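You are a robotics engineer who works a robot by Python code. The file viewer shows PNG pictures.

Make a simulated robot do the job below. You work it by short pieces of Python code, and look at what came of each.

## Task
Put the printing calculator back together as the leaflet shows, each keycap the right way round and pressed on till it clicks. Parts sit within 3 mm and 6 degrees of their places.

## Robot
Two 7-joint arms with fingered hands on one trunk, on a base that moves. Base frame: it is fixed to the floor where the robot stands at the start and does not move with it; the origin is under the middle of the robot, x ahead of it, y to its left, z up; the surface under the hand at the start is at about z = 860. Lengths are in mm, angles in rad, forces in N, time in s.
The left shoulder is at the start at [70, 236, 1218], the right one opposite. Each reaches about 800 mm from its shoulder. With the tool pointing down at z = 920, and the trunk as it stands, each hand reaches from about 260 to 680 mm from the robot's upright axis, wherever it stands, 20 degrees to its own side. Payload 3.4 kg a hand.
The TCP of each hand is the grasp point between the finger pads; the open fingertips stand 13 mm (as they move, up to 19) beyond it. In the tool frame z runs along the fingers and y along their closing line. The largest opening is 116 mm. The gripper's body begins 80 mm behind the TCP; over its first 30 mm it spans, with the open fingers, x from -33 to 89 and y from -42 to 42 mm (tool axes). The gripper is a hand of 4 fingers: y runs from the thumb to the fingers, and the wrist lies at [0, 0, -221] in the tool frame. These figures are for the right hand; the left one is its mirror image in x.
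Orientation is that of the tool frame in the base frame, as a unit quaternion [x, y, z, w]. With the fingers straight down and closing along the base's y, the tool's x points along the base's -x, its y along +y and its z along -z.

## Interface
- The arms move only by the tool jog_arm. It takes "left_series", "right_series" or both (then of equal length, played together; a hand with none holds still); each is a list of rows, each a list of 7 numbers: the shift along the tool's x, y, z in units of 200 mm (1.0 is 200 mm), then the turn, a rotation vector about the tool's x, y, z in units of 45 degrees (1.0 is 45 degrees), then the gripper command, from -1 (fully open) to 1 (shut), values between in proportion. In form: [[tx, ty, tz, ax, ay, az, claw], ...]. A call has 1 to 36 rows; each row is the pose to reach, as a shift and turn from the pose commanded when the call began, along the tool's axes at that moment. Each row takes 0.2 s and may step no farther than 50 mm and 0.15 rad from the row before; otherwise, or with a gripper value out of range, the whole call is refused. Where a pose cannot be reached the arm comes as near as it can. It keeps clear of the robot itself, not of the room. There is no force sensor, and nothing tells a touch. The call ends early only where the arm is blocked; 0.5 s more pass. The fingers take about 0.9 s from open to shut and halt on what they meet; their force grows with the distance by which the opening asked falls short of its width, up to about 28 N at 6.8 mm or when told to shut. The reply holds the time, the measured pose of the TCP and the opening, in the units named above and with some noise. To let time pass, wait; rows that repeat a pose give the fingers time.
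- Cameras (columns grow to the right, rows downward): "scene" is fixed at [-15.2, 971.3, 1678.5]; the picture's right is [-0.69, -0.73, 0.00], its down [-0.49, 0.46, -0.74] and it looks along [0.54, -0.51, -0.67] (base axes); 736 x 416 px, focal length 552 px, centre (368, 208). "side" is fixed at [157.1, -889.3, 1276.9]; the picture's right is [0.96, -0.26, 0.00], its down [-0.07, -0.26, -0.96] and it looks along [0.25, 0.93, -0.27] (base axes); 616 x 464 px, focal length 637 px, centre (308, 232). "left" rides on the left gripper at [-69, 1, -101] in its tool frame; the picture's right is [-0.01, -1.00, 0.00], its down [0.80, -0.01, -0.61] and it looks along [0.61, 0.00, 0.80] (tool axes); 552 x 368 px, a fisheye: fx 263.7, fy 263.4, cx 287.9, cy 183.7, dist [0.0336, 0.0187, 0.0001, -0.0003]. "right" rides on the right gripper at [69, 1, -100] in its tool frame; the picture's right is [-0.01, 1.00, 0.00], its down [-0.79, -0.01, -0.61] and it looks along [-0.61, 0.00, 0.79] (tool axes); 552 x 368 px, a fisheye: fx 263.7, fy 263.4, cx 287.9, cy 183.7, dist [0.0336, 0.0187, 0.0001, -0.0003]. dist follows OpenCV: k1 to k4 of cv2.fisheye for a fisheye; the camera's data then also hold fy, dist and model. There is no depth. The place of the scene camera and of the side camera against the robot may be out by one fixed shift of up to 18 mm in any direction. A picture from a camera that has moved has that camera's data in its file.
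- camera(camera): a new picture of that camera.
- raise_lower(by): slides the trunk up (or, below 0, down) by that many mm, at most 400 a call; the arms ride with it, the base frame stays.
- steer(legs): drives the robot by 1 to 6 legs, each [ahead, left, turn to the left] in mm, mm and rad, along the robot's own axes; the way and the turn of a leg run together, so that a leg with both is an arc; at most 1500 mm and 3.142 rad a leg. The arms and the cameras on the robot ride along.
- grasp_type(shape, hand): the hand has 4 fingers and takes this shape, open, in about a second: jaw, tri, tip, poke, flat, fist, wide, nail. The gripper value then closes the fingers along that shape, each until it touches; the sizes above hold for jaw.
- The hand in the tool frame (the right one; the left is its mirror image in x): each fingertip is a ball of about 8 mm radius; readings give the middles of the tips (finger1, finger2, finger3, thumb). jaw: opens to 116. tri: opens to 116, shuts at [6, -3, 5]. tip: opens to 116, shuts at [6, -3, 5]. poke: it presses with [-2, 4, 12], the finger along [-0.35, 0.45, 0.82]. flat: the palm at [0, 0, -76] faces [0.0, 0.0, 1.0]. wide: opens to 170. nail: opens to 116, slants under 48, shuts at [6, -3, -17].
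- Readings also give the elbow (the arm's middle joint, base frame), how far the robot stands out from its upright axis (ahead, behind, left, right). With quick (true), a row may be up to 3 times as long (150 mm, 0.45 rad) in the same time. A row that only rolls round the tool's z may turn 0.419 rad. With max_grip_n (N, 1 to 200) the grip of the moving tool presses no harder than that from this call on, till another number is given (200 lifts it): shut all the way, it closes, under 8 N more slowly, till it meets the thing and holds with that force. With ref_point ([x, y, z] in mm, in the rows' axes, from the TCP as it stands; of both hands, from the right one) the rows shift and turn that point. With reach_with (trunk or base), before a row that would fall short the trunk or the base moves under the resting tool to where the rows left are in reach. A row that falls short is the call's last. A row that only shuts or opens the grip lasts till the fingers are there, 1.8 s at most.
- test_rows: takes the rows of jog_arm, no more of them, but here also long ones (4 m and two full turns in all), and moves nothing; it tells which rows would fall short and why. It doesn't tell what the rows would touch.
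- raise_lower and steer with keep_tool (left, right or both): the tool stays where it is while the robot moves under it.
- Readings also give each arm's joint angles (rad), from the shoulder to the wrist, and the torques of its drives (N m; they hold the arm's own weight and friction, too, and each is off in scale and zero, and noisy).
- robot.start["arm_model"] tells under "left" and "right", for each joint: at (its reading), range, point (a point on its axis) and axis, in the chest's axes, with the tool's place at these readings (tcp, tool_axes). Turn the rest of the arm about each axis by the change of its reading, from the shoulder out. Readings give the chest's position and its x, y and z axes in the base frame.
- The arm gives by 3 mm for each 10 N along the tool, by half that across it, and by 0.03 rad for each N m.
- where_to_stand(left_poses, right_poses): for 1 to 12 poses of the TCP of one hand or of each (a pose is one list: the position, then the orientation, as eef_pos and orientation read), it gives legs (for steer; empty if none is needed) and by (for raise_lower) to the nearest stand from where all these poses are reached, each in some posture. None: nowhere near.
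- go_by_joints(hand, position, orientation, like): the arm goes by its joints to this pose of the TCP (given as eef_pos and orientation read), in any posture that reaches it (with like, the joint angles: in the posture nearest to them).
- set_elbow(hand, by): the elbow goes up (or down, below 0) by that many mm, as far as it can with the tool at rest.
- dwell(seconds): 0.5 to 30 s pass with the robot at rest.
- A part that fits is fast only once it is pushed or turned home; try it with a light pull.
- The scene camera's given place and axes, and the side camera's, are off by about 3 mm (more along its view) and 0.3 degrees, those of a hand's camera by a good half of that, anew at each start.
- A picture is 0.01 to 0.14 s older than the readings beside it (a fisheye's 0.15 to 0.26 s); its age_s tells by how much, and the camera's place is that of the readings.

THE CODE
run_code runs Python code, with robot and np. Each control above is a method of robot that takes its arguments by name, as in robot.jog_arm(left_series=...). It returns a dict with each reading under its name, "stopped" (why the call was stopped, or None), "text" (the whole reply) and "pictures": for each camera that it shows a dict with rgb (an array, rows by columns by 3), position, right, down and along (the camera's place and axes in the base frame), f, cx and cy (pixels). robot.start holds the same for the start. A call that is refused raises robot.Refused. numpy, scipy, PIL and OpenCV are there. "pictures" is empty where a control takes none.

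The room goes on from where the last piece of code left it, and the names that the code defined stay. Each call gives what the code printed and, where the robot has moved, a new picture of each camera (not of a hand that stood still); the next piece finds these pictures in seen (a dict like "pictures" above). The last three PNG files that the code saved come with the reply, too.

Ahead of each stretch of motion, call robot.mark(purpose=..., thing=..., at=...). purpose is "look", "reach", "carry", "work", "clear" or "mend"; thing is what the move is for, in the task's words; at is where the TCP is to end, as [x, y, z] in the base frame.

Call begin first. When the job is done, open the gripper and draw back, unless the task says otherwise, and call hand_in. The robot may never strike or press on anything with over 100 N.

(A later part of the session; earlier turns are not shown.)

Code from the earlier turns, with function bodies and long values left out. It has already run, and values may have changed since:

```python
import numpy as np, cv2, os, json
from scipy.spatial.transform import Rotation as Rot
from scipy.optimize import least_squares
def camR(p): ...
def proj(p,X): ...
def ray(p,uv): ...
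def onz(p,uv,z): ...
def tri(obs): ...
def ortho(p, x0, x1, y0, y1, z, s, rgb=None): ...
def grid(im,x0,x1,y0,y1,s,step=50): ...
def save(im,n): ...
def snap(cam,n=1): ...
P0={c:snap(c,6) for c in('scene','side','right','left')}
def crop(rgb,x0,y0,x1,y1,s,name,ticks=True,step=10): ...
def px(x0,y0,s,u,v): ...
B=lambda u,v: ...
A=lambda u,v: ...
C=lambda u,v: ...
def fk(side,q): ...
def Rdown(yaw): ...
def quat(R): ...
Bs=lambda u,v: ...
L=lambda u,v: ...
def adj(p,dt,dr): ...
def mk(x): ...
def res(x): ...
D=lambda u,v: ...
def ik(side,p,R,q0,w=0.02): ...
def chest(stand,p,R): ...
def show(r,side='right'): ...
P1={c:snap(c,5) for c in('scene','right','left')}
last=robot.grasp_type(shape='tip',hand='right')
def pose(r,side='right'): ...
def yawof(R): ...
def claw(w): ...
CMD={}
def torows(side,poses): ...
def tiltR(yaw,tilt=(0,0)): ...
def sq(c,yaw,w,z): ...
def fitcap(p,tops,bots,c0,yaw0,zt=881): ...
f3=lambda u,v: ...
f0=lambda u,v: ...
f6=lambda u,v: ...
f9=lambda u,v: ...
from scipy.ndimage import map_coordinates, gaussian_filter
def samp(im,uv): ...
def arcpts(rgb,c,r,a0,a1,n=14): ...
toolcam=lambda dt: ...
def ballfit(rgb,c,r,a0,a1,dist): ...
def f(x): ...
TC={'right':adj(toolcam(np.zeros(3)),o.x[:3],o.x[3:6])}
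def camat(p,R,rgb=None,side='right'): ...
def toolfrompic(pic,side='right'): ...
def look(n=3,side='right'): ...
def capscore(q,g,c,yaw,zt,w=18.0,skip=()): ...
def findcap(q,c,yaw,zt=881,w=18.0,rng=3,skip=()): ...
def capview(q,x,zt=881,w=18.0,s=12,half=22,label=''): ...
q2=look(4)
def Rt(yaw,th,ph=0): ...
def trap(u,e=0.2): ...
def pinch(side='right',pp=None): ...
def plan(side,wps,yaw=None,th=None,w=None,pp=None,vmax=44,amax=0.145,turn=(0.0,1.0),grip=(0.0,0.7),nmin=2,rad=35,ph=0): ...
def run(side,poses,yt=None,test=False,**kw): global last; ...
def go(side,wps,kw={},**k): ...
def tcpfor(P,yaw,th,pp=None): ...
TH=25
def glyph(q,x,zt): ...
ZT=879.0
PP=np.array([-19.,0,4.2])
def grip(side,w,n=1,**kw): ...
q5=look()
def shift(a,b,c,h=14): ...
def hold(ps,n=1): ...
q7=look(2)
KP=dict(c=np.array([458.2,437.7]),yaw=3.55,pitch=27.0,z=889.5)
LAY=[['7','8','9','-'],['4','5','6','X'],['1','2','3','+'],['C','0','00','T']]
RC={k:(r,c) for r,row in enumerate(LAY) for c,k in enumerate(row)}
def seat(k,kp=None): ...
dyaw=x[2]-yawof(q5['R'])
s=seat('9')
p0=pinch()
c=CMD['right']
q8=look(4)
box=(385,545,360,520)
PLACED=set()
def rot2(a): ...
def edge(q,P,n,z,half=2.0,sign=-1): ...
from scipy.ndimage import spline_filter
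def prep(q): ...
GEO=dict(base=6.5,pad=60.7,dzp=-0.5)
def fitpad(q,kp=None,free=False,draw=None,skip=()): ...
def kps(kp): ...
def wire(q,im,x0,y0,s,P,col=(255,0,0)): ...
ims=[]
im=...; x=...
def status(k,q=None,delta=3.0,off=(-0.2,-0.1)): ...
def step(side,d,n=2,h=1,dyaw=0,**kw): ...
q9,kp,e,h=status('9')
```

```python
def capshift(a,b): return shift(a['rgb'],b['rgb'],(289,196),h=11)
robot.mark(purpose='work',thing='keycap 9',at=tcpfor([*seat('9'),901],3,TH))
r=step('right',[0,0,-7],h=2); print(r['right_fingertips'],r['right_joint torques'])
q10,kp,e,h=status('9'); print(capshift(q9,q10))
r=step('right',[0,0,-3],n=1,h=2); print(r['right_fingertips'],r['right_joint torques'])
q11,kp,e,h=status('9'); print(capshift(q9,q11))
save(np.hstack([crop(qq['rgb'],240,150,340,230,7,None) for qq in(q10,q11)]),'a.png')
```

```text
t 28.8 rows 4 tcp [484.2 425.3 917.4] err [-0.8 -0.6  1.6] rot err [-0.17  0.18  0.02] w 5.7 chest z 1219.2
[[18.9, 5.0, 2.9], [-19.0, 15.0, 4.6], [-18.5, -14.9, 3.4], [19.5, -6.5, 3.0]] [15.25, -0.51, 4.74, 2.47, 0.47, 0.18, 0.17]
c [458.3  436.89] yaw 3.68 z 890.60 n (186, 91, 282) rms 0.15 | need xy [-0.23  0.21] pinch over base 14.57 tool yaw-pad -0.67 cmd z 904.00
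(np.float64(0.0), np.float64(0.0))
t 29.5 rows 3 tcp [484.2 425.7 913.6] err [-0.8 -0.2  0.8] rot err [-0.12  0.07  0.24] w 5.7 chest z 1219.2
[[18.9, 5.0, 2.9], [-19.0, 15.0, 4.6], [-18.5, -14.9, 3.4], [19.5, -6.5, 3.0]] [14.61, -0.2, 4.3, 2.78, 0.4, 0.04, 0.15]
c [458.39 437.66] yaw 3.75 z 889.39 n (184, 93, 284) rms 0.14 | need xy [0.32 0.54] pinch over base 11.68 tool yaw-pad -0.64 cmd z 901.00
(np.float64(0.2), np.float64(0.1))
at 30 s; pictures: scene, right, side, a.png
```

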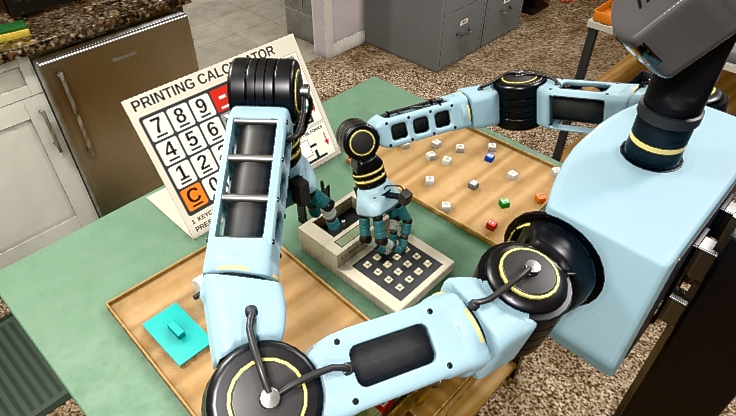

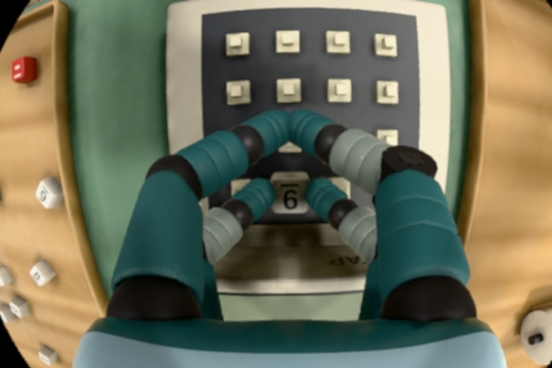

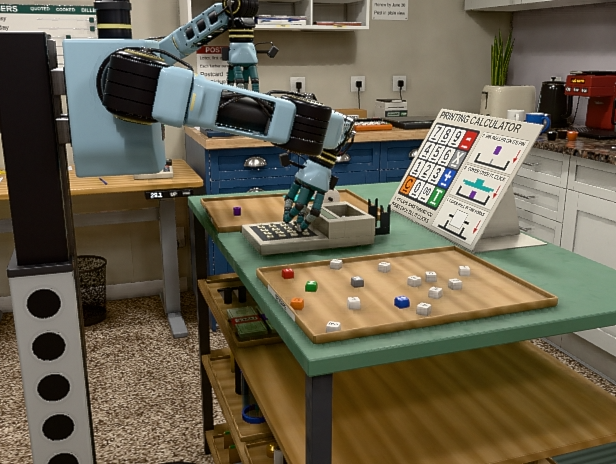

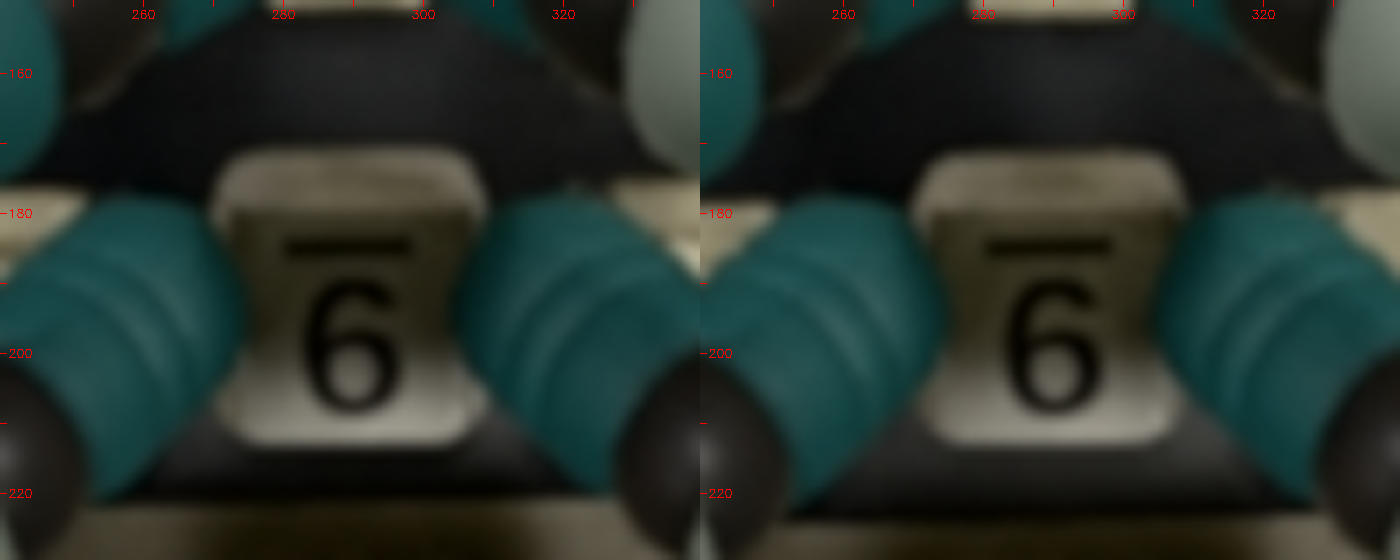

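```python
r=step('right',[0,0,-4],n=2,h=2); print(r['text'])
q12,kp,e,h=status('9'); print(capshift(q9,q12))
save(np.hstack([crop(qq['rgb'],240,150,340,230,7,None) for qq in(q11,q12)]),'a.png')
```

```text
t 30.4 rows 4 tcp [484.5 424.9 911.3] err [-0.5 -1.   2.5] rot err [-0.05  0.07 -0.  ] w 5.7 chest z 1219.7
time_s: 30.4
left_eef_pos: [420.4, 695.1, 1158.8]
left_orientation: [-0.024, 1.0, -0.001, -0.001]
left_width: 115.9
left_shape: jaw
left_fingertips: [[-19.0, 66.4, 4.7], [18.9, 66.4, 4.9], [19.6, -66.0, 4.9], [-18.9, -65.3, 5.0]]
left_joint angles: [1.74, 1.346, -1.194, 2.108, -1.237, 2.009, -0.724]
left_joint torques: [6.37, -1.1, 5.07, -1.28, -0.02, 0.08, -0.07]
left_elbow: [209.8, 869.2, 1242.3]
right_eef_pos: [484.5, 424.9, 911.3]
right_orientation: [-0.025, 0.976, -0.006, -0.217]
right_width: 5.7
right_shape: tip
right_fingertips: [[18.9, 5.0, 2.9], [-19.0, 15.0, 4.6], [-18.5, -14.9, 3.4], [19.5, -6.5, 3.0]]
right_joint angles: [1.314, 0.035, -1.55, 1.126, 1.721, -1.67, -0.475]
right_joint torques: [12.82, 0.19, 3.4, 1.87, 0.0, 0.04, 0.11]
right_elbow: [427.1, 164.3, 1149.8]
right joints allow a turn about the tool's z of: [3.491, -2.443]
trunk travel left (down, up): [-725.0, 215.0]
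robot x, y, heading: [77.0, 362.7, 0.05]
stands out: [558.0, 263.0, 567.0, 291.0]
chest position: [82.8, 366.1, 1219.7]
chest axes: [[0.9987, 0.0509, -0.0021], [-0.0509, 0.9987, -0.0016], [0.002, 0.0017, 1.0]]
c [458.08 437.8 ] yaw 3.62 z 890.37 n (187, 73, 263) rms 0.15 | need xy [0.15 0.23] pinch over base 8.69 tool yaw-pad -0.62 cmd z 897.00
(np.float64(0.2), np.float64(0.7))
at 30 s; pictures: scene, side, a.png
```

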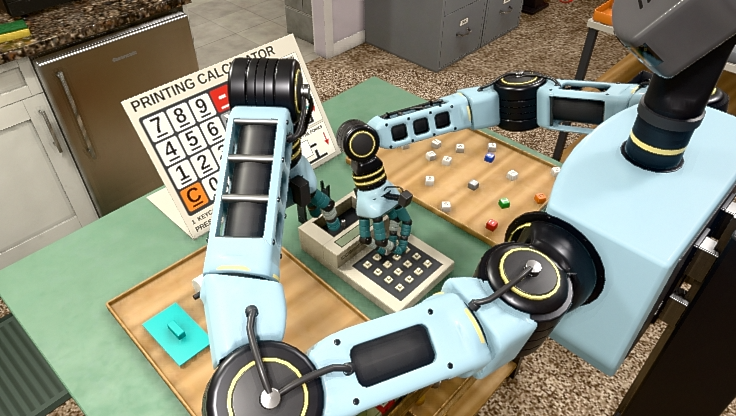

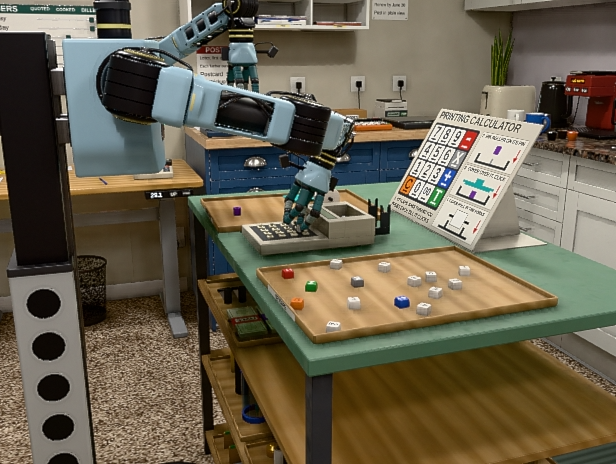

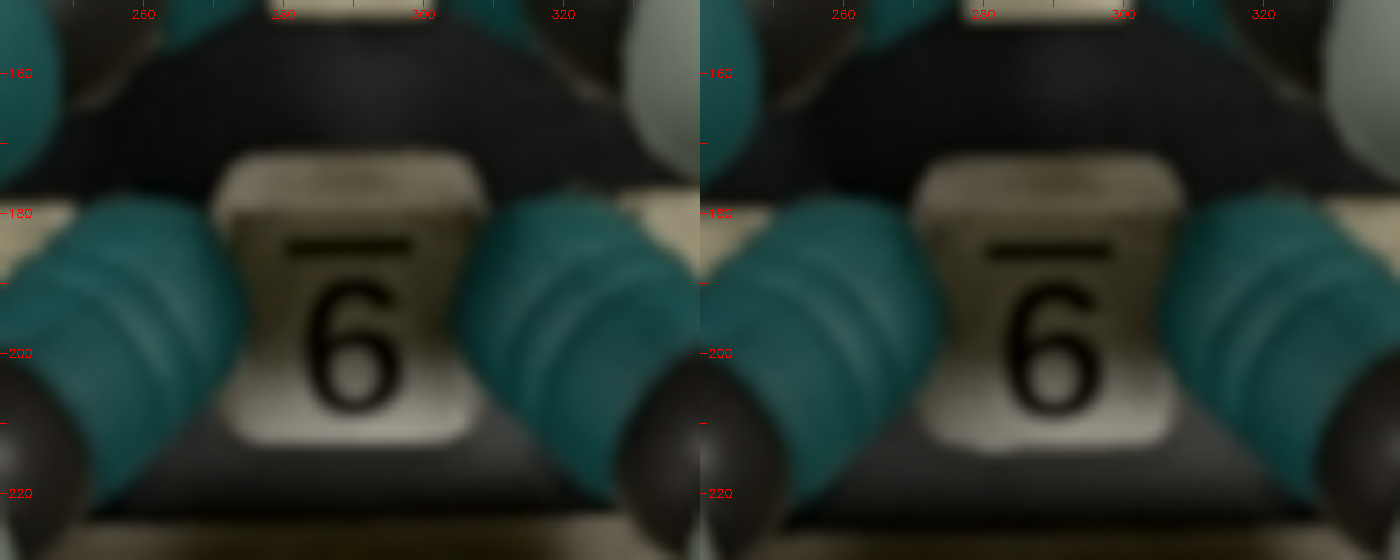

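```python
r=step('right',[0,0,8],n=4,h=1,max_grip_n=2); print(r['right_fingertips'],r['right_joint torques'])
q13,kp,e,h=status('9'); print(capshift(q9,q13))
save(np.hstack([crop(qq['rgb'],240,150,340,230,7,None) for qq in(q12,q13)]),'a.png')
```

```text
t 31.8 rows 5 tcp [484.8 425.3 917.7] err [-0.2 -0.6  0.9] rot err [-0.05  0.07 -0.  ] w 4.1 chest z 1218.5
[[18.8, 6.0, 4.0], [-19.6, 16.0, 4.6], [-19.0, -15.2, 6.0], [19.1, -7.4, 3.9]] [16.17, -0.94, 4.87, 2.6, 0.77, -0.2, 0.13]
c [458.69 437.76] yaw 3.71 z 890.98 n (188, 94, 286) rms 0.14 | need xy [0.05 0.75] pinch over base 14.30 tool yaw-pad -0.67 cmd z 905.00
(np.float64(1.2), np.float64(-1.3))
at 32 s; pictures: scene, right, side, a.png
```

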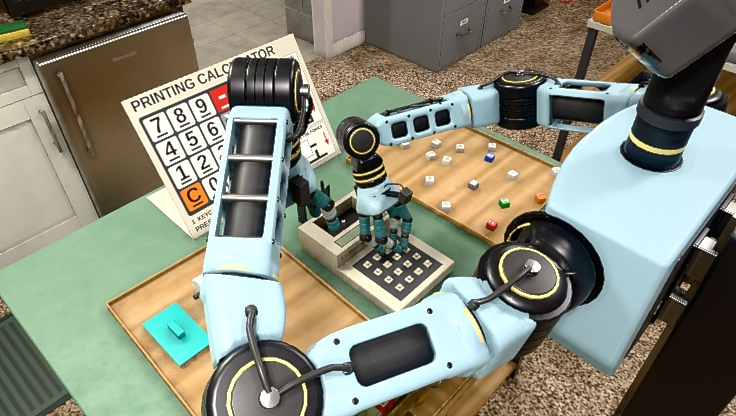

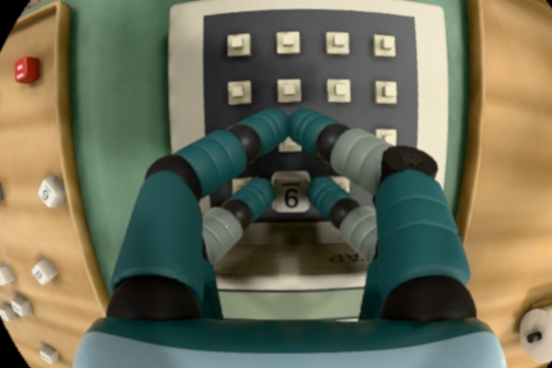

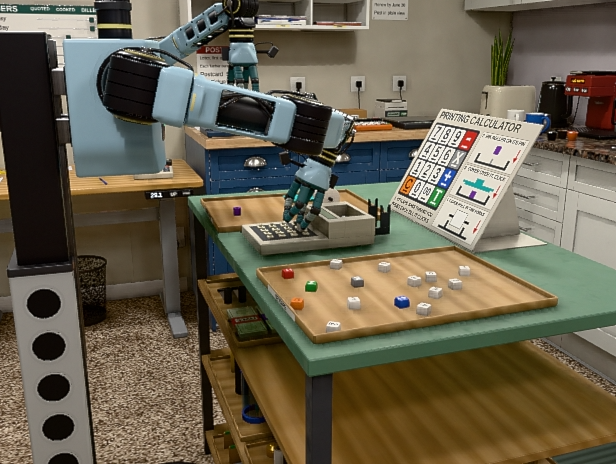

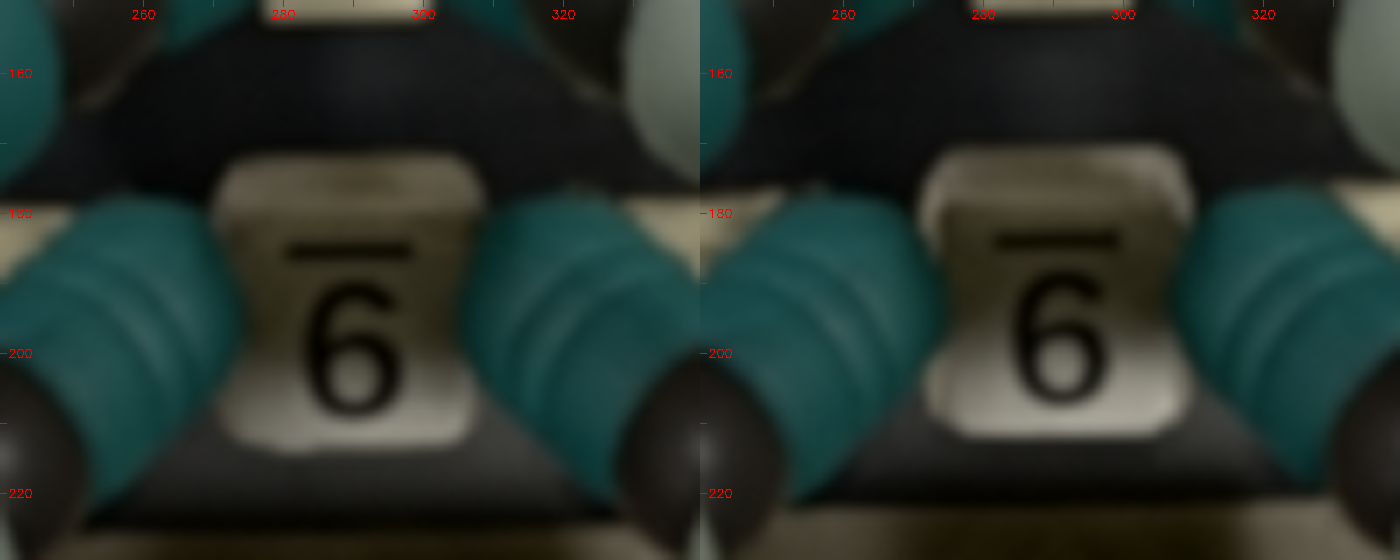

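```python
def glyphreg(a,b,c=(289.5,196),hx=12,hy=15):
    """similarity fit of the dark print from picture a to picture b: dx, dy, scale, turn"""
    def norm(im):
        g=np.log(im.astype(np.float32).mean(2)+6); return g-gaussian_filter(g,2.5)
    A_,B_=norm(a['rgb']),norm(b['rgb']); ys,xs=np.mgrid[-hy:hy+.1:.5,-hx:hx+.1:.5]; P=np.c_[xs.ravel(),ys.ravel()]
    va=map_coordinates(A_,[P[:,1]+c[1],P[:,0]+c[0]],order=3); va-=va.mean(); Bc=spline_filter(B_)
    def f(x):
        Q=x[2]*P@rot2(x[3]).T+c+x[:2]; vb=map_coordinates(Bc,[Q[:,1],Q[:,0]],order=3,prefilter=False); vb-=vb.mean()
        return va/np.linalg.norm(va)-vb/np.linalg.norm(vb)
    s0=shift(a['rgb'],b['rgb'],(int(c[0]),int(c[1])),h=11)
    o=least_squares(f,[*s0,1,0],x_scale=[1,1,.05,3]); return o.x.round(3),round(1-o.cost,3)
for nm,qq in [('q7',q7),('q8',q8),('q10',q10),('q11',q11),('q12',q12),('q13',q13)]: print(nm,glyphreg(q9,qq,hx=11,hy=13.5))
```

```text
q7 (array([-0.109,  0.341,  1.005,  0.016]), np.float64(0.978))
q8 (array([-6.000e-03,  1.000e-03,  1.001e+00, -9.900e-02]), np.float64(0.998))
q10 (array([-0.012,  0.006,  1.   , -0.108]), np.float64(0.998))
q11 (array([ 0.178,  0.048,  1.003, -0.26 ]), np.float64(0.996))
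q12 (array([0.163, 0.56 , 1.001, 0.117]), np.float64(0.992))
q13 (array([ 1.239, -1.142,  0.985,  0.043]), np.float64(0.994))
at 32 s; pictures: none, as the robot has not moved
```

```python
r=step('right',[0,0,5],n=3,h=1); print(r['right_fingertips'],r['right_joint torques'])
q14,kp,e,h=status('9'); print(glyphreg(q9,q14,hx=11,hy=13.5))
save(np.hstack([crop(qq['rgb'],240,150,340,230,7,None) for qq in(q13,q14)]),'a.png')
```

```text
t 33.0 rows 4 tcp [483.7 425.1 922. ] err [-1.3 -0.8  0.2] rot err [-0.03  0.18  0.11] w 4.1 chest z 1218.5
[[19.6, 7.2, 4.4], [-19.2, 13.4, 4.1], [-18.6, -12.5, 3.6], [19.1, -7.4, 3.9]] [15.14, -0.74, 4.48, 2.18, 0.32, 0.0, 0.14]
c [458.37 437.47] yaw 3.64 z 890.42 n (192, 93, 286) rms 0.13 | need xy [0.74 0.93] pinch over base 19.14 tool yaw-pad -0.62 cmd z 910.00
(array([ 1.433, -2.683,  0.95 ,  0.079]), np.float64(0.938))
at 33 s; pictures: scene, right, side, a.png
```

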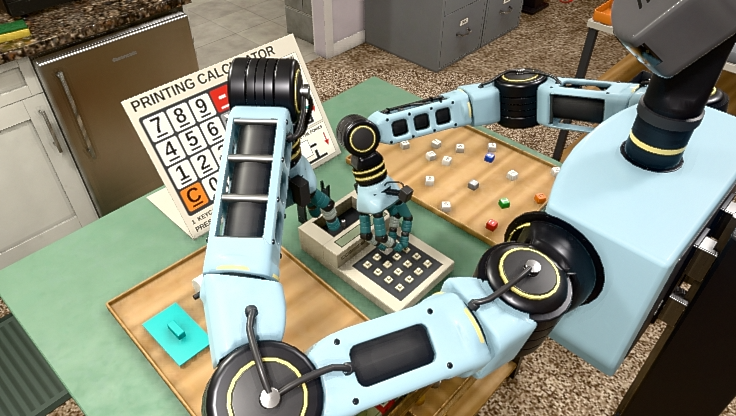

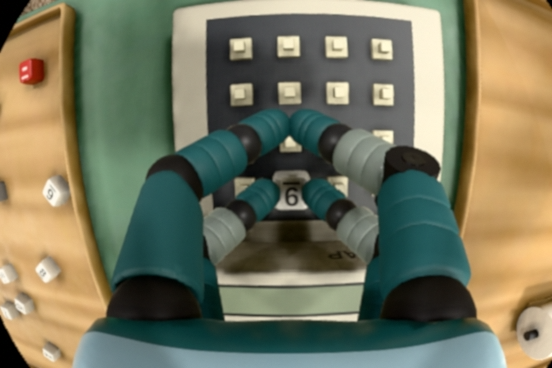

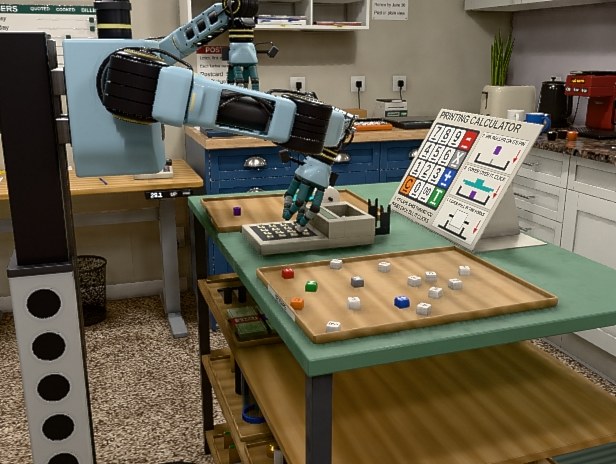

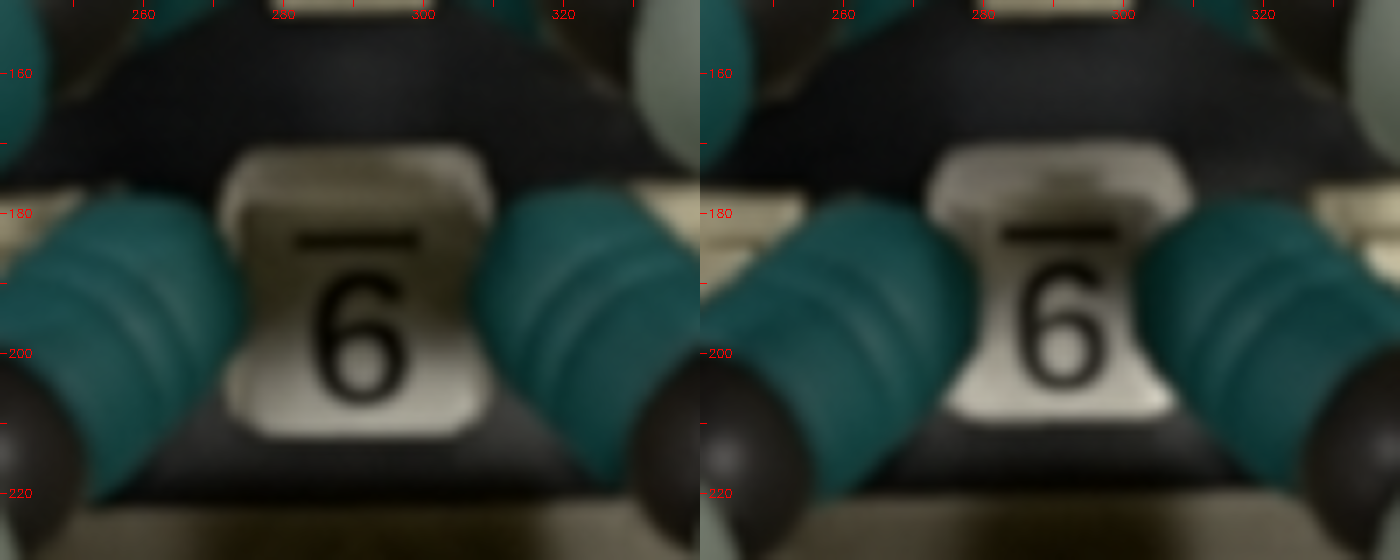

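```python
PLACED.add('9')
def recal(pic,r_=None):
    p1,R1=toolfrompic(pic); q=camat(p1,R1,pic['rgb']); q['tcp']=p1;q['R']=R1; return q
r0=recal(P0['right']); r1=recal(P1['right'])
K={'6':(517.5,229,-41),'3':(483,30.5,83),'0':(663,114,-104),'8':(601,188,127),'7':(687,67,-2),'1':(738,127,72),'00':(624,101.5,-161),'T':(437.5,125,66),'-':(414.5,202.5,-175),'C':(389,52,57),'2':(418,-58,-38),'+':(559,13,7),'4':(582,-25,-45),'5':(634,38,45),'X':(523,125,0)}
rows_=[]
for qs in (r0,q7,q2,q14):
    rows_.append(np.hstack([capview(qs,np.array(K[k],float),zt=880,s=5,half=18,label=k) for k in ['4','5','X','7','1','2','C','+']]))
save(np.vstack(rows_),'a.png')
# finger joints, from the hand camera, in the plane of the far pair
tc=TC['right']
for nm,uv,xp in [('far dip',(237,214),-19),('far dip',(342,213),-19),('near dip',(244,143),19),('near dip',(333,142),19),('near pip',(407,166),19)]:
    d=ray(tc,uv)[0]; print(nm,(tc['position']+d*(xp-tc['position'][0])/d[0]).round(1))
```

```text
far dip [-19.  -24.9  -9.6]
far dip [-19.   24.8  -9.4]
near dip [ 19.  -17.2 -10. ]
near dip [19.  16.9 -9.7]
near pip [ 19.   41.2 -26.1]
at 33 s; pictures: a.png
```

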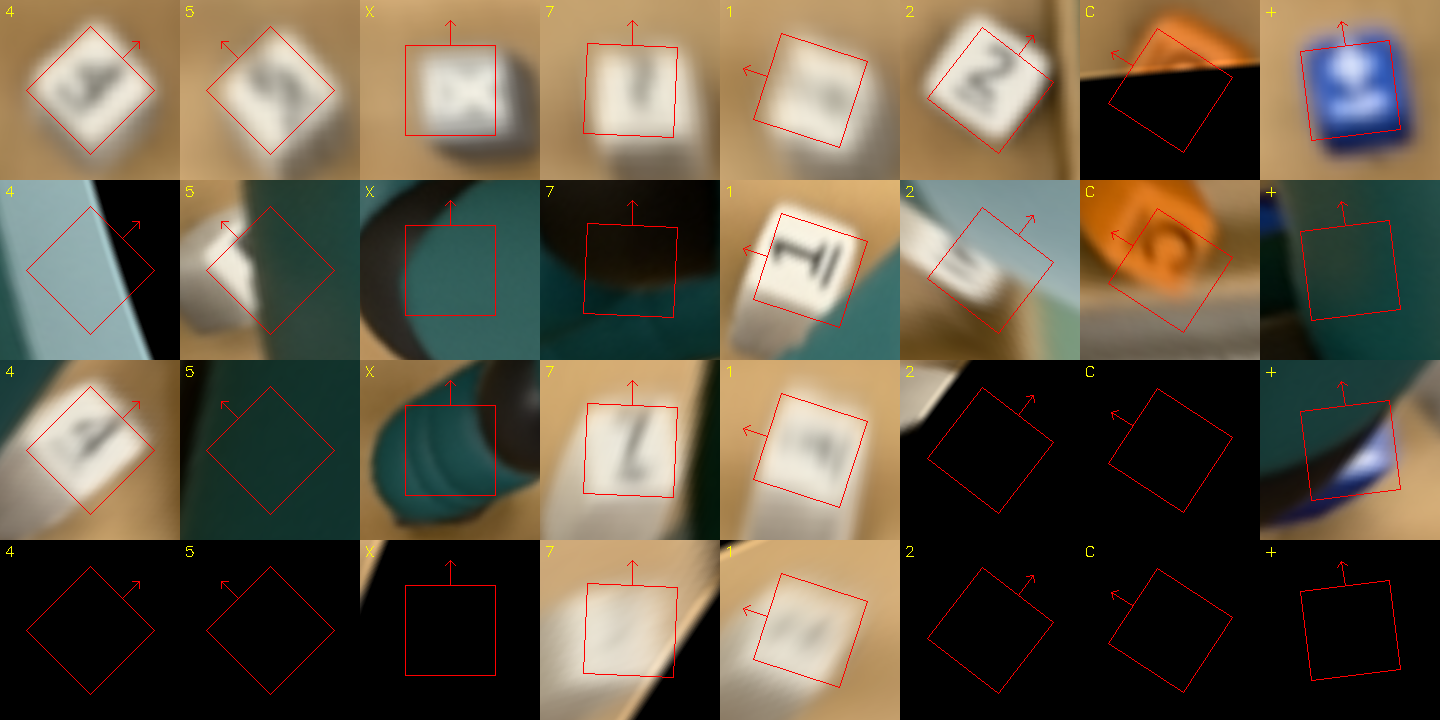

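```python
def chestframe(p,R,r=None,dz=0):
    r=r or last; C_=np.array(r['chest axes']).T; o_=np.array(r['chest position'])+[0,0,dz]
    return C_.T@(np.array(p,float)-o_),C_.T@R
def reachable(P,yaw,th=TH,side='right',dz=0,pp=None,q0=None):
    R=Rt(yaw,th); q0=np.array(last[side+'_joint angles'] if q0 is None else q0,float)
    q0=q0.copy(); q0[6]=np.clip(q0[6]+(-1 if side=='right' else 1)*np.radians(yaw-CMD[side]['yaw']),-2.9,2.9)
    q,e=ik(side,*chestframe(np.array(P)-R@(PP if pp is None else pp),R,dz=dz),q0); pts=fk(side,q)[2]
    return q.round(2),round(e,1),round(np.linalg.norm(pts[5]-pts[1]))
def hover_key(k,yaw,th=TH,zc=None,up=26,kw={},w=28,mark=True):
    v=K[k]; p0=pinch(); T=np.array([v[0],v[1],ZT+up]); d=T[:2]-p0[:2]; u=d/np.linalg.norm(d)
    zc=zc or (950 if max(p0[0],T[0])>520 else 938)
    if mark: robot.mark(purpose='reach',thing='keycap '+k,at=tcpfor([v[0],v[1],ZT-4],yaw,th))
    ps,yt=plan('right',[[p0[0],p0[1],zc],[*(T[:2]-u*25),max(zc-10,T[2]+15)],T],yaw=yaw,th=th,w=w,turn=(0.08,0.95),grip=(0,0.12),rad=45)
    ps=hold(ps,2); t=run('right',ps,yt,test=True)
    if 'every row is in reach' not in t: print('NOT MOVED:',t); return None
    return run('right',ps,yt,**kw)
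def release(k,w=26,up=6):
    robot.mark(purpose='clear',thing='keycap '+k,at=[round(float(v),1) for v in CMD['right']['p']+[0,0,up]])
    c=CMD['right']; return run('right',[(c['p']+[0,0,up/2],c['R'],claw(w)),(c['p']+[0,0,up],c['R'],claw(w))],max_grip_n=12)
for y in(83,-97): print(y,reachable([483,30.5,875],y))
r=hover_key('3',83,kw=dict(max_grip_n=12))
q=look(4); qa=q; x=findcap(q,K['3'][:2],83,zt=ZT,w=17.7); print(x.round(2),(q['tcp']+q['R']@PP).round(2),yawof(q['R']))
save(np.vstack([np.hstack([capview(q,np.array(K[k],float),zt=ZT,s=8,half=20,label=k) for k in ks]) for ks in(['4','5','X','7'],['3','2','C','+'])]),'a.png')
```

```text
83 (array([ 1.35,  1.2 , -1.75,  2.02,  1.11, -1.65, -2.07]), np.float64(0.0), 356)
-97 (array([ 1.22,  1.55, -1.63,  1.9 ,  1.87, -0.99,  0.34]), np.float64(0.0), 383)
t 37.1 rows 16 tcp [479.8  12.9 919.9] err [-1.3 -2.3  3.1] rot err [-0.03  0.11 -0.  ] w 28.3 chest z 1216.8
[483.72  31.06  82.55] [482.29  29.18 907.41] 82.9835533280234
at 37 s; pictures: scene, right, side, a.png
```

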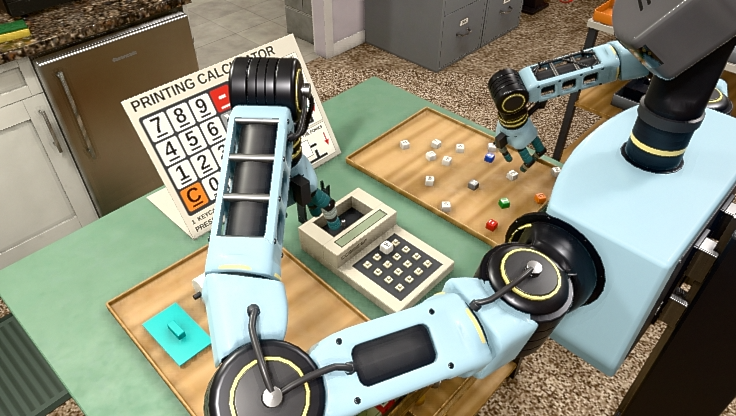

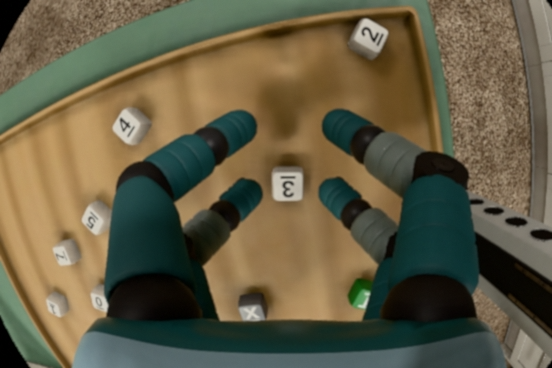

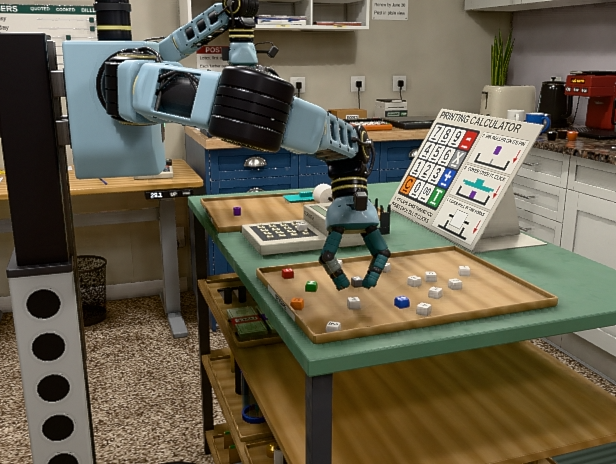

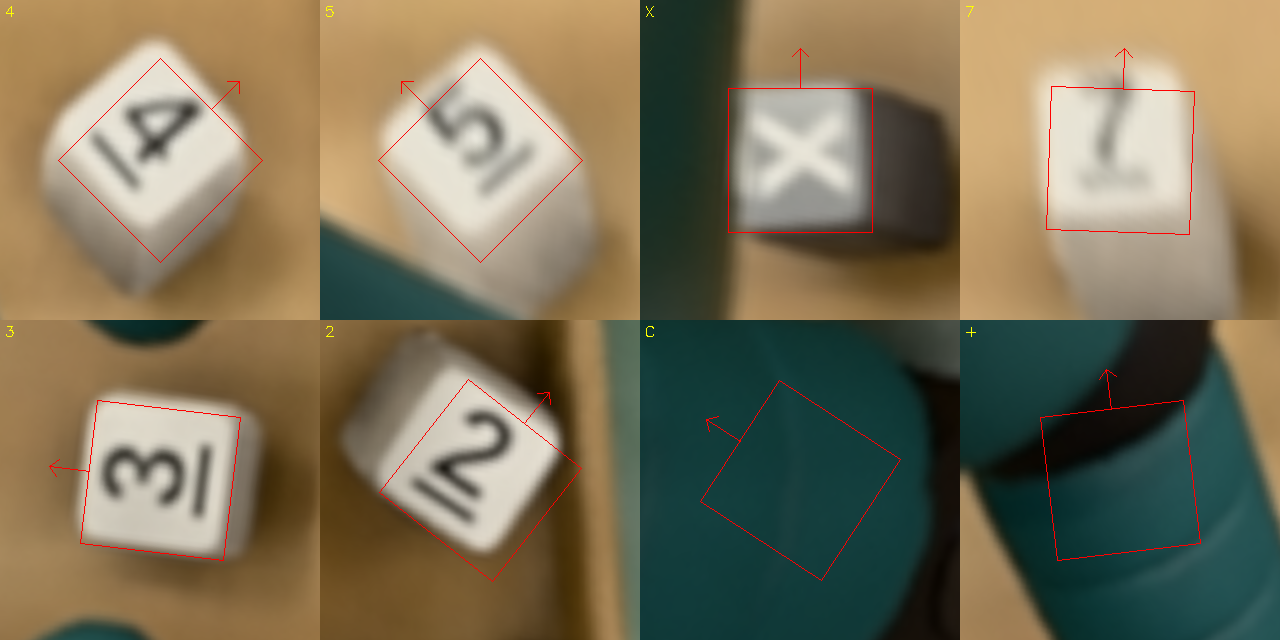

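```python
K.update({'4':(585,-23.5,-50),'5':(636,39,47),'X':(524,126,-90),'7':(689,68,0),'2':(420,-57,-34)})
HELD={}
def pick(k,q,x,delta=3.3,F=12,dyaw=None,extra=(0,0)):
    c=CMD['right']; pm=q['tcp']+q['R']@PP; off=pinch()-pm
    T=np.array([x[0]+extra[0],x[1]+extra[1],ZT-delta])+off
    if dyaw is None: dyaw=(x[2]-yawof(q['R'])+45)%90-45
    ps,yt=plan('right',[T+[0,0,13],T],nmin=4,rad=10,yaw=c['yaw']+dyaw,turn=(0,.6))
    ps=hold(ps,1); ps.append((ps[-1][0],ps[-1][1],1.0))
    r=run('right',ps,yt,max_grip_n=F); print(r['right_fingertips'])
    qq=look(3); pm=qq['tcp']+qq['R']@PP; ty=yawof(qq['R'])
    x2=findcap(qq,pm[:2],x[2],zt=pm[2]+delta,w=17.7,rng=2)
    HELD.clear(); HELD.update(k=k,q=qq,off=(x2[:2]-pm[:2])@rot2(ty),rel=x2[2]-ty,delta=delta,x=x2,zt=pm[2]+delta)
    print('held',k,'pinch',pm.round(2),'off',HELD['off'].round(2),'rel yaw',round(HELD['rel'],2))
    return qq
def heldview(qq,s=9):
    pm=qq['tcp']+qq['R']@PP; ty=yawof(qq['R']); c=pm[:2]+rot2(ty)@HELD['off']; zt=pm[2]+HELD['delta']
    im=crop(qq['rgb'],255,160,323,226,s,None); wire(qq,im,255,160,s,sq(c,ty+HELD['rel'],17.7,zt)); wire(qq,im,255,160,s,sq(c,ty+HELD['rel'],20,zt-15),(0,255,0)); return im
def carry(k,h=24,zc=None,yaw=None,th=TH):
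    c=CMD['right']; p0=pinch(); y=KP['yaw']-HELD['rel']
    y=y+360*round(((0 if yaw is None else yaw)-y)/360)
    s=seat(k)-rot2(y)@HELD['off']; T=np.array([*s,890.4+h]); d=T[:2]-p0[:2]; u=d/np.linalg.norm(d)
    zc=zc or (953 if max(p0[0],T[0])>520 else 942)
    robot.mark(purpose='carry',thing='keycap '+k,at=tcpfor([*s,902],y,th))
    ps,yt=plan('right',[[p0[0],p0[1],zc-8],[*(T[:2]-u*8),zc+4],T],yaw=y,th=th,turn=(0.1,0.88),rad=30)
    ps=hold(ps,2); t=run('right',ps,yt,test=True)
    if 'every row is in reach' not in t: print('NOT MOVED:',t); return None
    return run('right',ps,yt)
def st(k,n=3):
    q,kp,e,h=status(k,look(n),off=HELD['off']); g=glyphreg(HELD['q'],q,hx=11,hy=13.5); print('   in hand:',g,'cap yaw-pad %.2f'%((yawof(q['R'])+HELD['rel']-kp['yaw']+180)%360-180))
    return q,kp,e,h,g[0]
qq=pick('3',qa,x); save(heldview(qq),'a.png')
```

```text
t 43.3 rows 6 tcp [481.8  18.2 887.6] err [-0.6  1.1  2.5] rot err [ 0.13  0.15 -0.08] w 6.4 chest z 1219.9
[[19.2, 3.9, 4.5], [-18.6, 18.2, 4.5], [-18.8, -12.4, 3.3], [19.5, -5.7, 3.5]]
held 3 pinch [484.23  33.52 875.04] off [-1.42  2.93] rel yaw 0.92
at 44 s; pictures: scene, right, side, a.png
```

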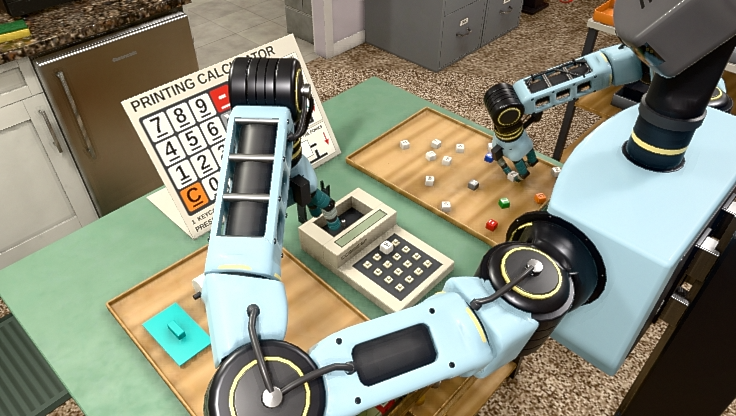

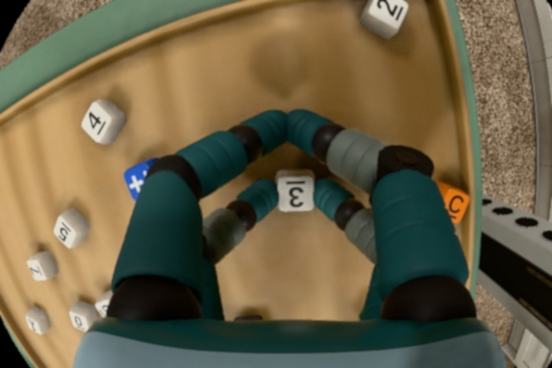

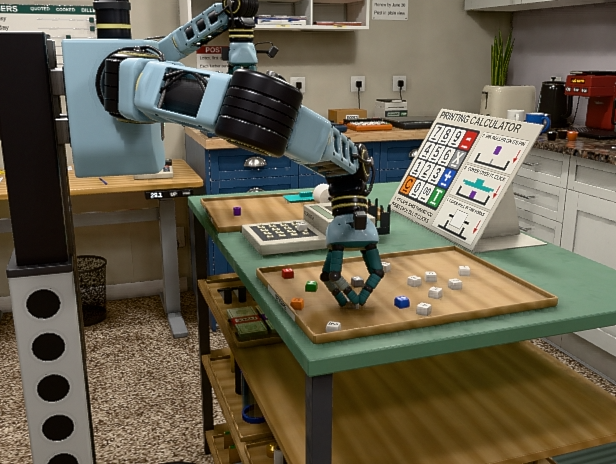

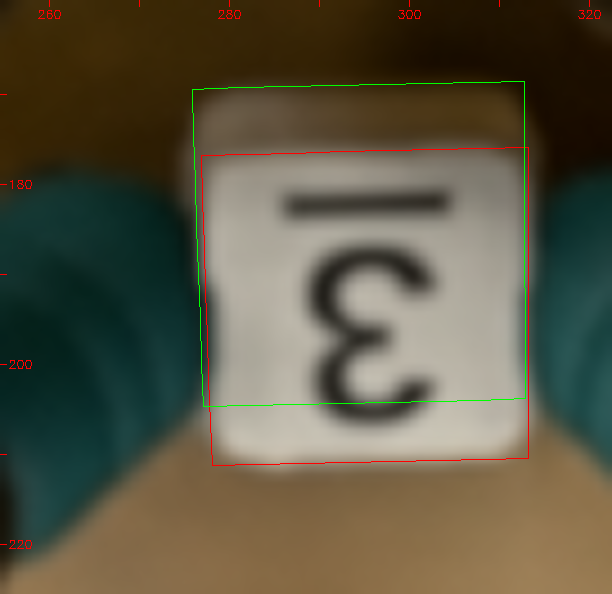

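```python
def look(n=3,side='right',verbose=False):
    pics=[robot.camera(camera=side)['pictures'][side]]; k=0
    while k<14:
        pics.append(robot.camera(camera=side)['pictures'][side]); k+=1
        if len(pics)>=n and all(np.allclose(p['position'],pics[-1]['position']) for p in pics[-n:]): break
    if verbose or k>n-1: print('   pictures:',[p['position'].tolist() for p in pics])
    pic=dict(pics[-1]); pic['rgb']=np.mean([p['rgb'].astype(np.float32) for p in pics[-n:]],0)
    tp=[toolfrompic(p,side) for p in pics[-n-2:] if np.linalg.norm(p['position']-pic['position'])<2.5]
    p1=np.mean([t[0] for t in tp],0); R1=tp[-1][1]; p2,R2=pose(last,side)
    if k<=n-1: p=(p1+p2)/2; R=Rot.from_matrix([R1,R2]).mean().as_matrix()
    else: p,R=p1,R1
    q=camat(p,R,pic['rgb'],side); q['tcp']=p; q['R']=R; return q
qq=look(3,verbose=True); print(glyphreg(HELD['q'],qq,c=(295,194),hx=11,hy=13.5), qq['tcp']+qq['R']@PP)
def cpix():
    qq=HELD['q']; return tuple(proj(qq,[*HELD['x'][:2],HELD['zt']])[0])
def st(k,n=3):
    q,kp,e,h=status(k,look(n),off=HELD['off']); g=glyphreg(HELD['q'],q,c=cpix(),hx=11,hy=13.5); print('   in hand:',g,'cap yaw-pad %.2f'%((yawof(q['R'])+HELD['rel']-kp['yaw']+180)%360-180))
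    return q,kp,e,h,g[0]
r=carry('3'); print(r['right_fingertips'])
q,kp,e,h,g=st('3'); qb=q
save(heldview(q),'a.png')
```

```text
pictures: [[480.0, -1.0, 1007.0], [480.0, -1.0, 1007.0], [480.0, -1.0, 1007.0]]
(array([-0.005,  0.003,  1.   , -0.018]), np.float64(1.0)) [484.23290076  33.51556507 875.04469739]
t 51.9 rows 17 tcp [431.  417.9 926. ] err [-1.  -1.4 -0.2] rot err [-0.07 -0.4   0.06] w 6.1 chest z 1219.5
[[19.2, 3.9, 4.5], [-19.3, 17.3, 4.0], [-18.8, -12.4, 3.3], [19.5, -5.7, 3.5]]
c [457.87 436.05] yaw 3.72 z 890.57 n (58, 88, 200) rms 0.18 | need xy [ 0.75 -0.27] pinch over base 23.69 tool yaw-pad -0.93 cmd z 914.40
   in hand: (array([-0.943, -0.278,  0.987,  0.73 ]), np.float64(0.983)) cap yaw-pad -0.02
at 52 s; pictures: scene, right, side, a.png
```

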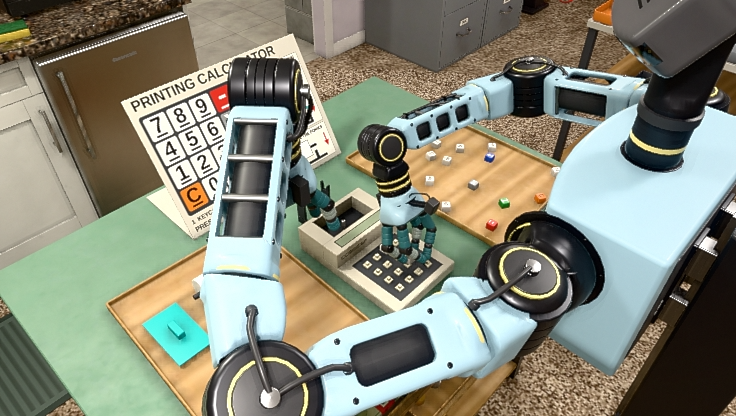

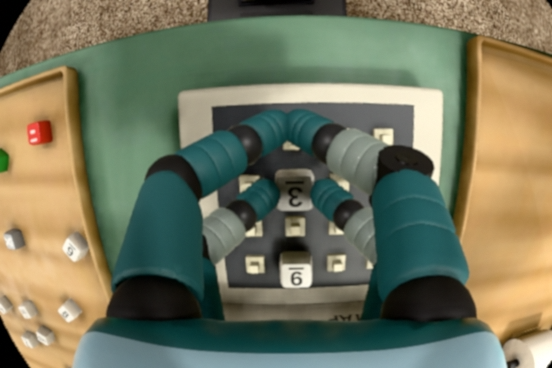

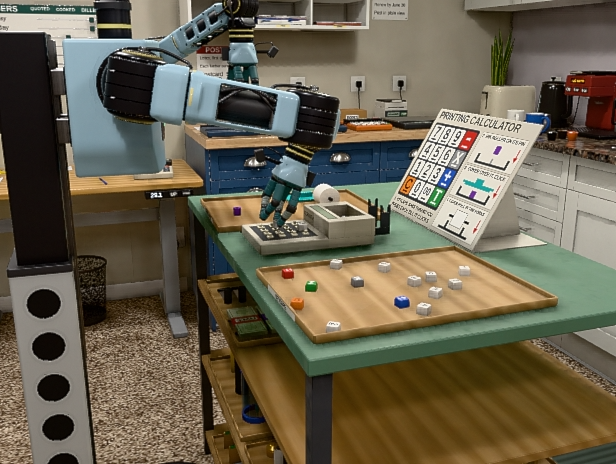

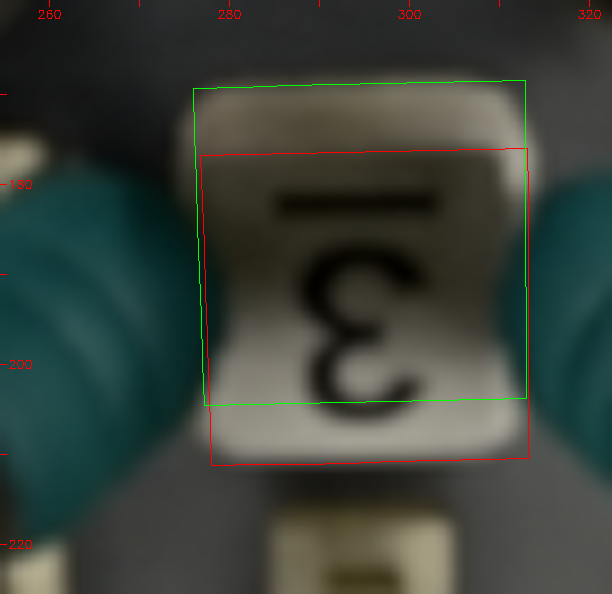

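```python
def topad(q,kp):
    """the same camera in the keypad's frame (origin: middle of the pad, at the stems' base)"""
    Rz=Rot.from_euler('z',-kp['yaw'],degrees=True).as_matrix(); o_=np.r_[kp['c'],kp['z']]; p=dict(q)
    p['position']=Rz@(q['position']-o_)
    for k in('right','down','along'): p[k]=Rz@q[k]
    return p
def hp(im): g=np.log(np.clip(im,0,None).mean(2)+6).astype(np.float32); return g-gaussian_filter(g,25)
def capheight(pa,pb,k,zs=np.arange(11,19.1,1),hx=6.5,hy=4.5):
    r,c=RC[k]; x,y=(1.5-r)*27,(1.5-c)*27; out=[]
    for z in zs:
        a=hp(ortho(pa,x-10,x+10,y-10,y+10,z,20)); b=hp(ortho(pb,x-10,x+10,y-10,y+10,z,20))
        i0,j0=int((10-hx)*20),int((10-hy)*20); m=cv2.matchTemplate(b,a[i0:400-i0,j0:400-j0],cv2.TM_CCOEFF_NORMED); i,j=np.unravel_index(m.argmax(),m.shape)
        out.append((z,(i0-i)/20,(j0-j)/20,round(float(m.max()),2)))
    return np.array(out)
PLACED.discard('9'); k13=fitpad(q13,skip=('9',)); k14=fitpad(q14,skip=('9',)); k9=fitpad(q9,skip=('9',)); PLACED.add('9')
pb=topad(qb,kp)
for qq,kk in((q13,k13),(q14,k14)): print(capheight(topad(qq,kk),pb,'9'))
im=np.clip(ortho(pb,25,56,-29,2,15,20),0,255).astype(np.uint8).copy()
for w_,col in((17.7,(255,0,0)),(20,(0,255,0))):
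    a=int((15.5-w_/2)*20);b=int((15.5+w_/2)*20); cv2.rectangle(im,(a,a),(b,b),col,1)
save(im,'a.png')
im=crop(qb['rgb'],180,80,460,310,4,None)
for u in kp['U']: cv2.circle(im,tuple(((u-[180,80]+.5)*4-.5).round().astype(int).tolist()),1,(255,0,0),-1)
save(im,'b.png')
```

```text
[[11.    2.1   0.    0.97]
 [12.    1.7   0.    0.97]
 [13.    1.35  0.    0.97]
 [14.    0.95  0.    0.97]
 [15.    0.55 -0.05  0.97]
 [16.    0.2  -0.05  0.97]
 [17.   -0.2  -0.05  0.97]
 [18.   -0.6  -0.05  0.97]
 [19.   -0.95 -0.1   0.97]]
[[11.    2.35  0.05  0.94]
 [12.    1.95  0.    0.94]
 [13.    1.6   0.    0.94]
 [14.    1.2   0.    0.94]
 [15.    0.8   0.    0.94]
 [16.    0.4  -0.05  0.94]
 [17.    0.   -0.05  0.94]
 [18.   -0.35 -0.05  0.95]
 [19.   -0.75 -0.05  0.95]]
at 52 s; pictures: a.png, b.png
```

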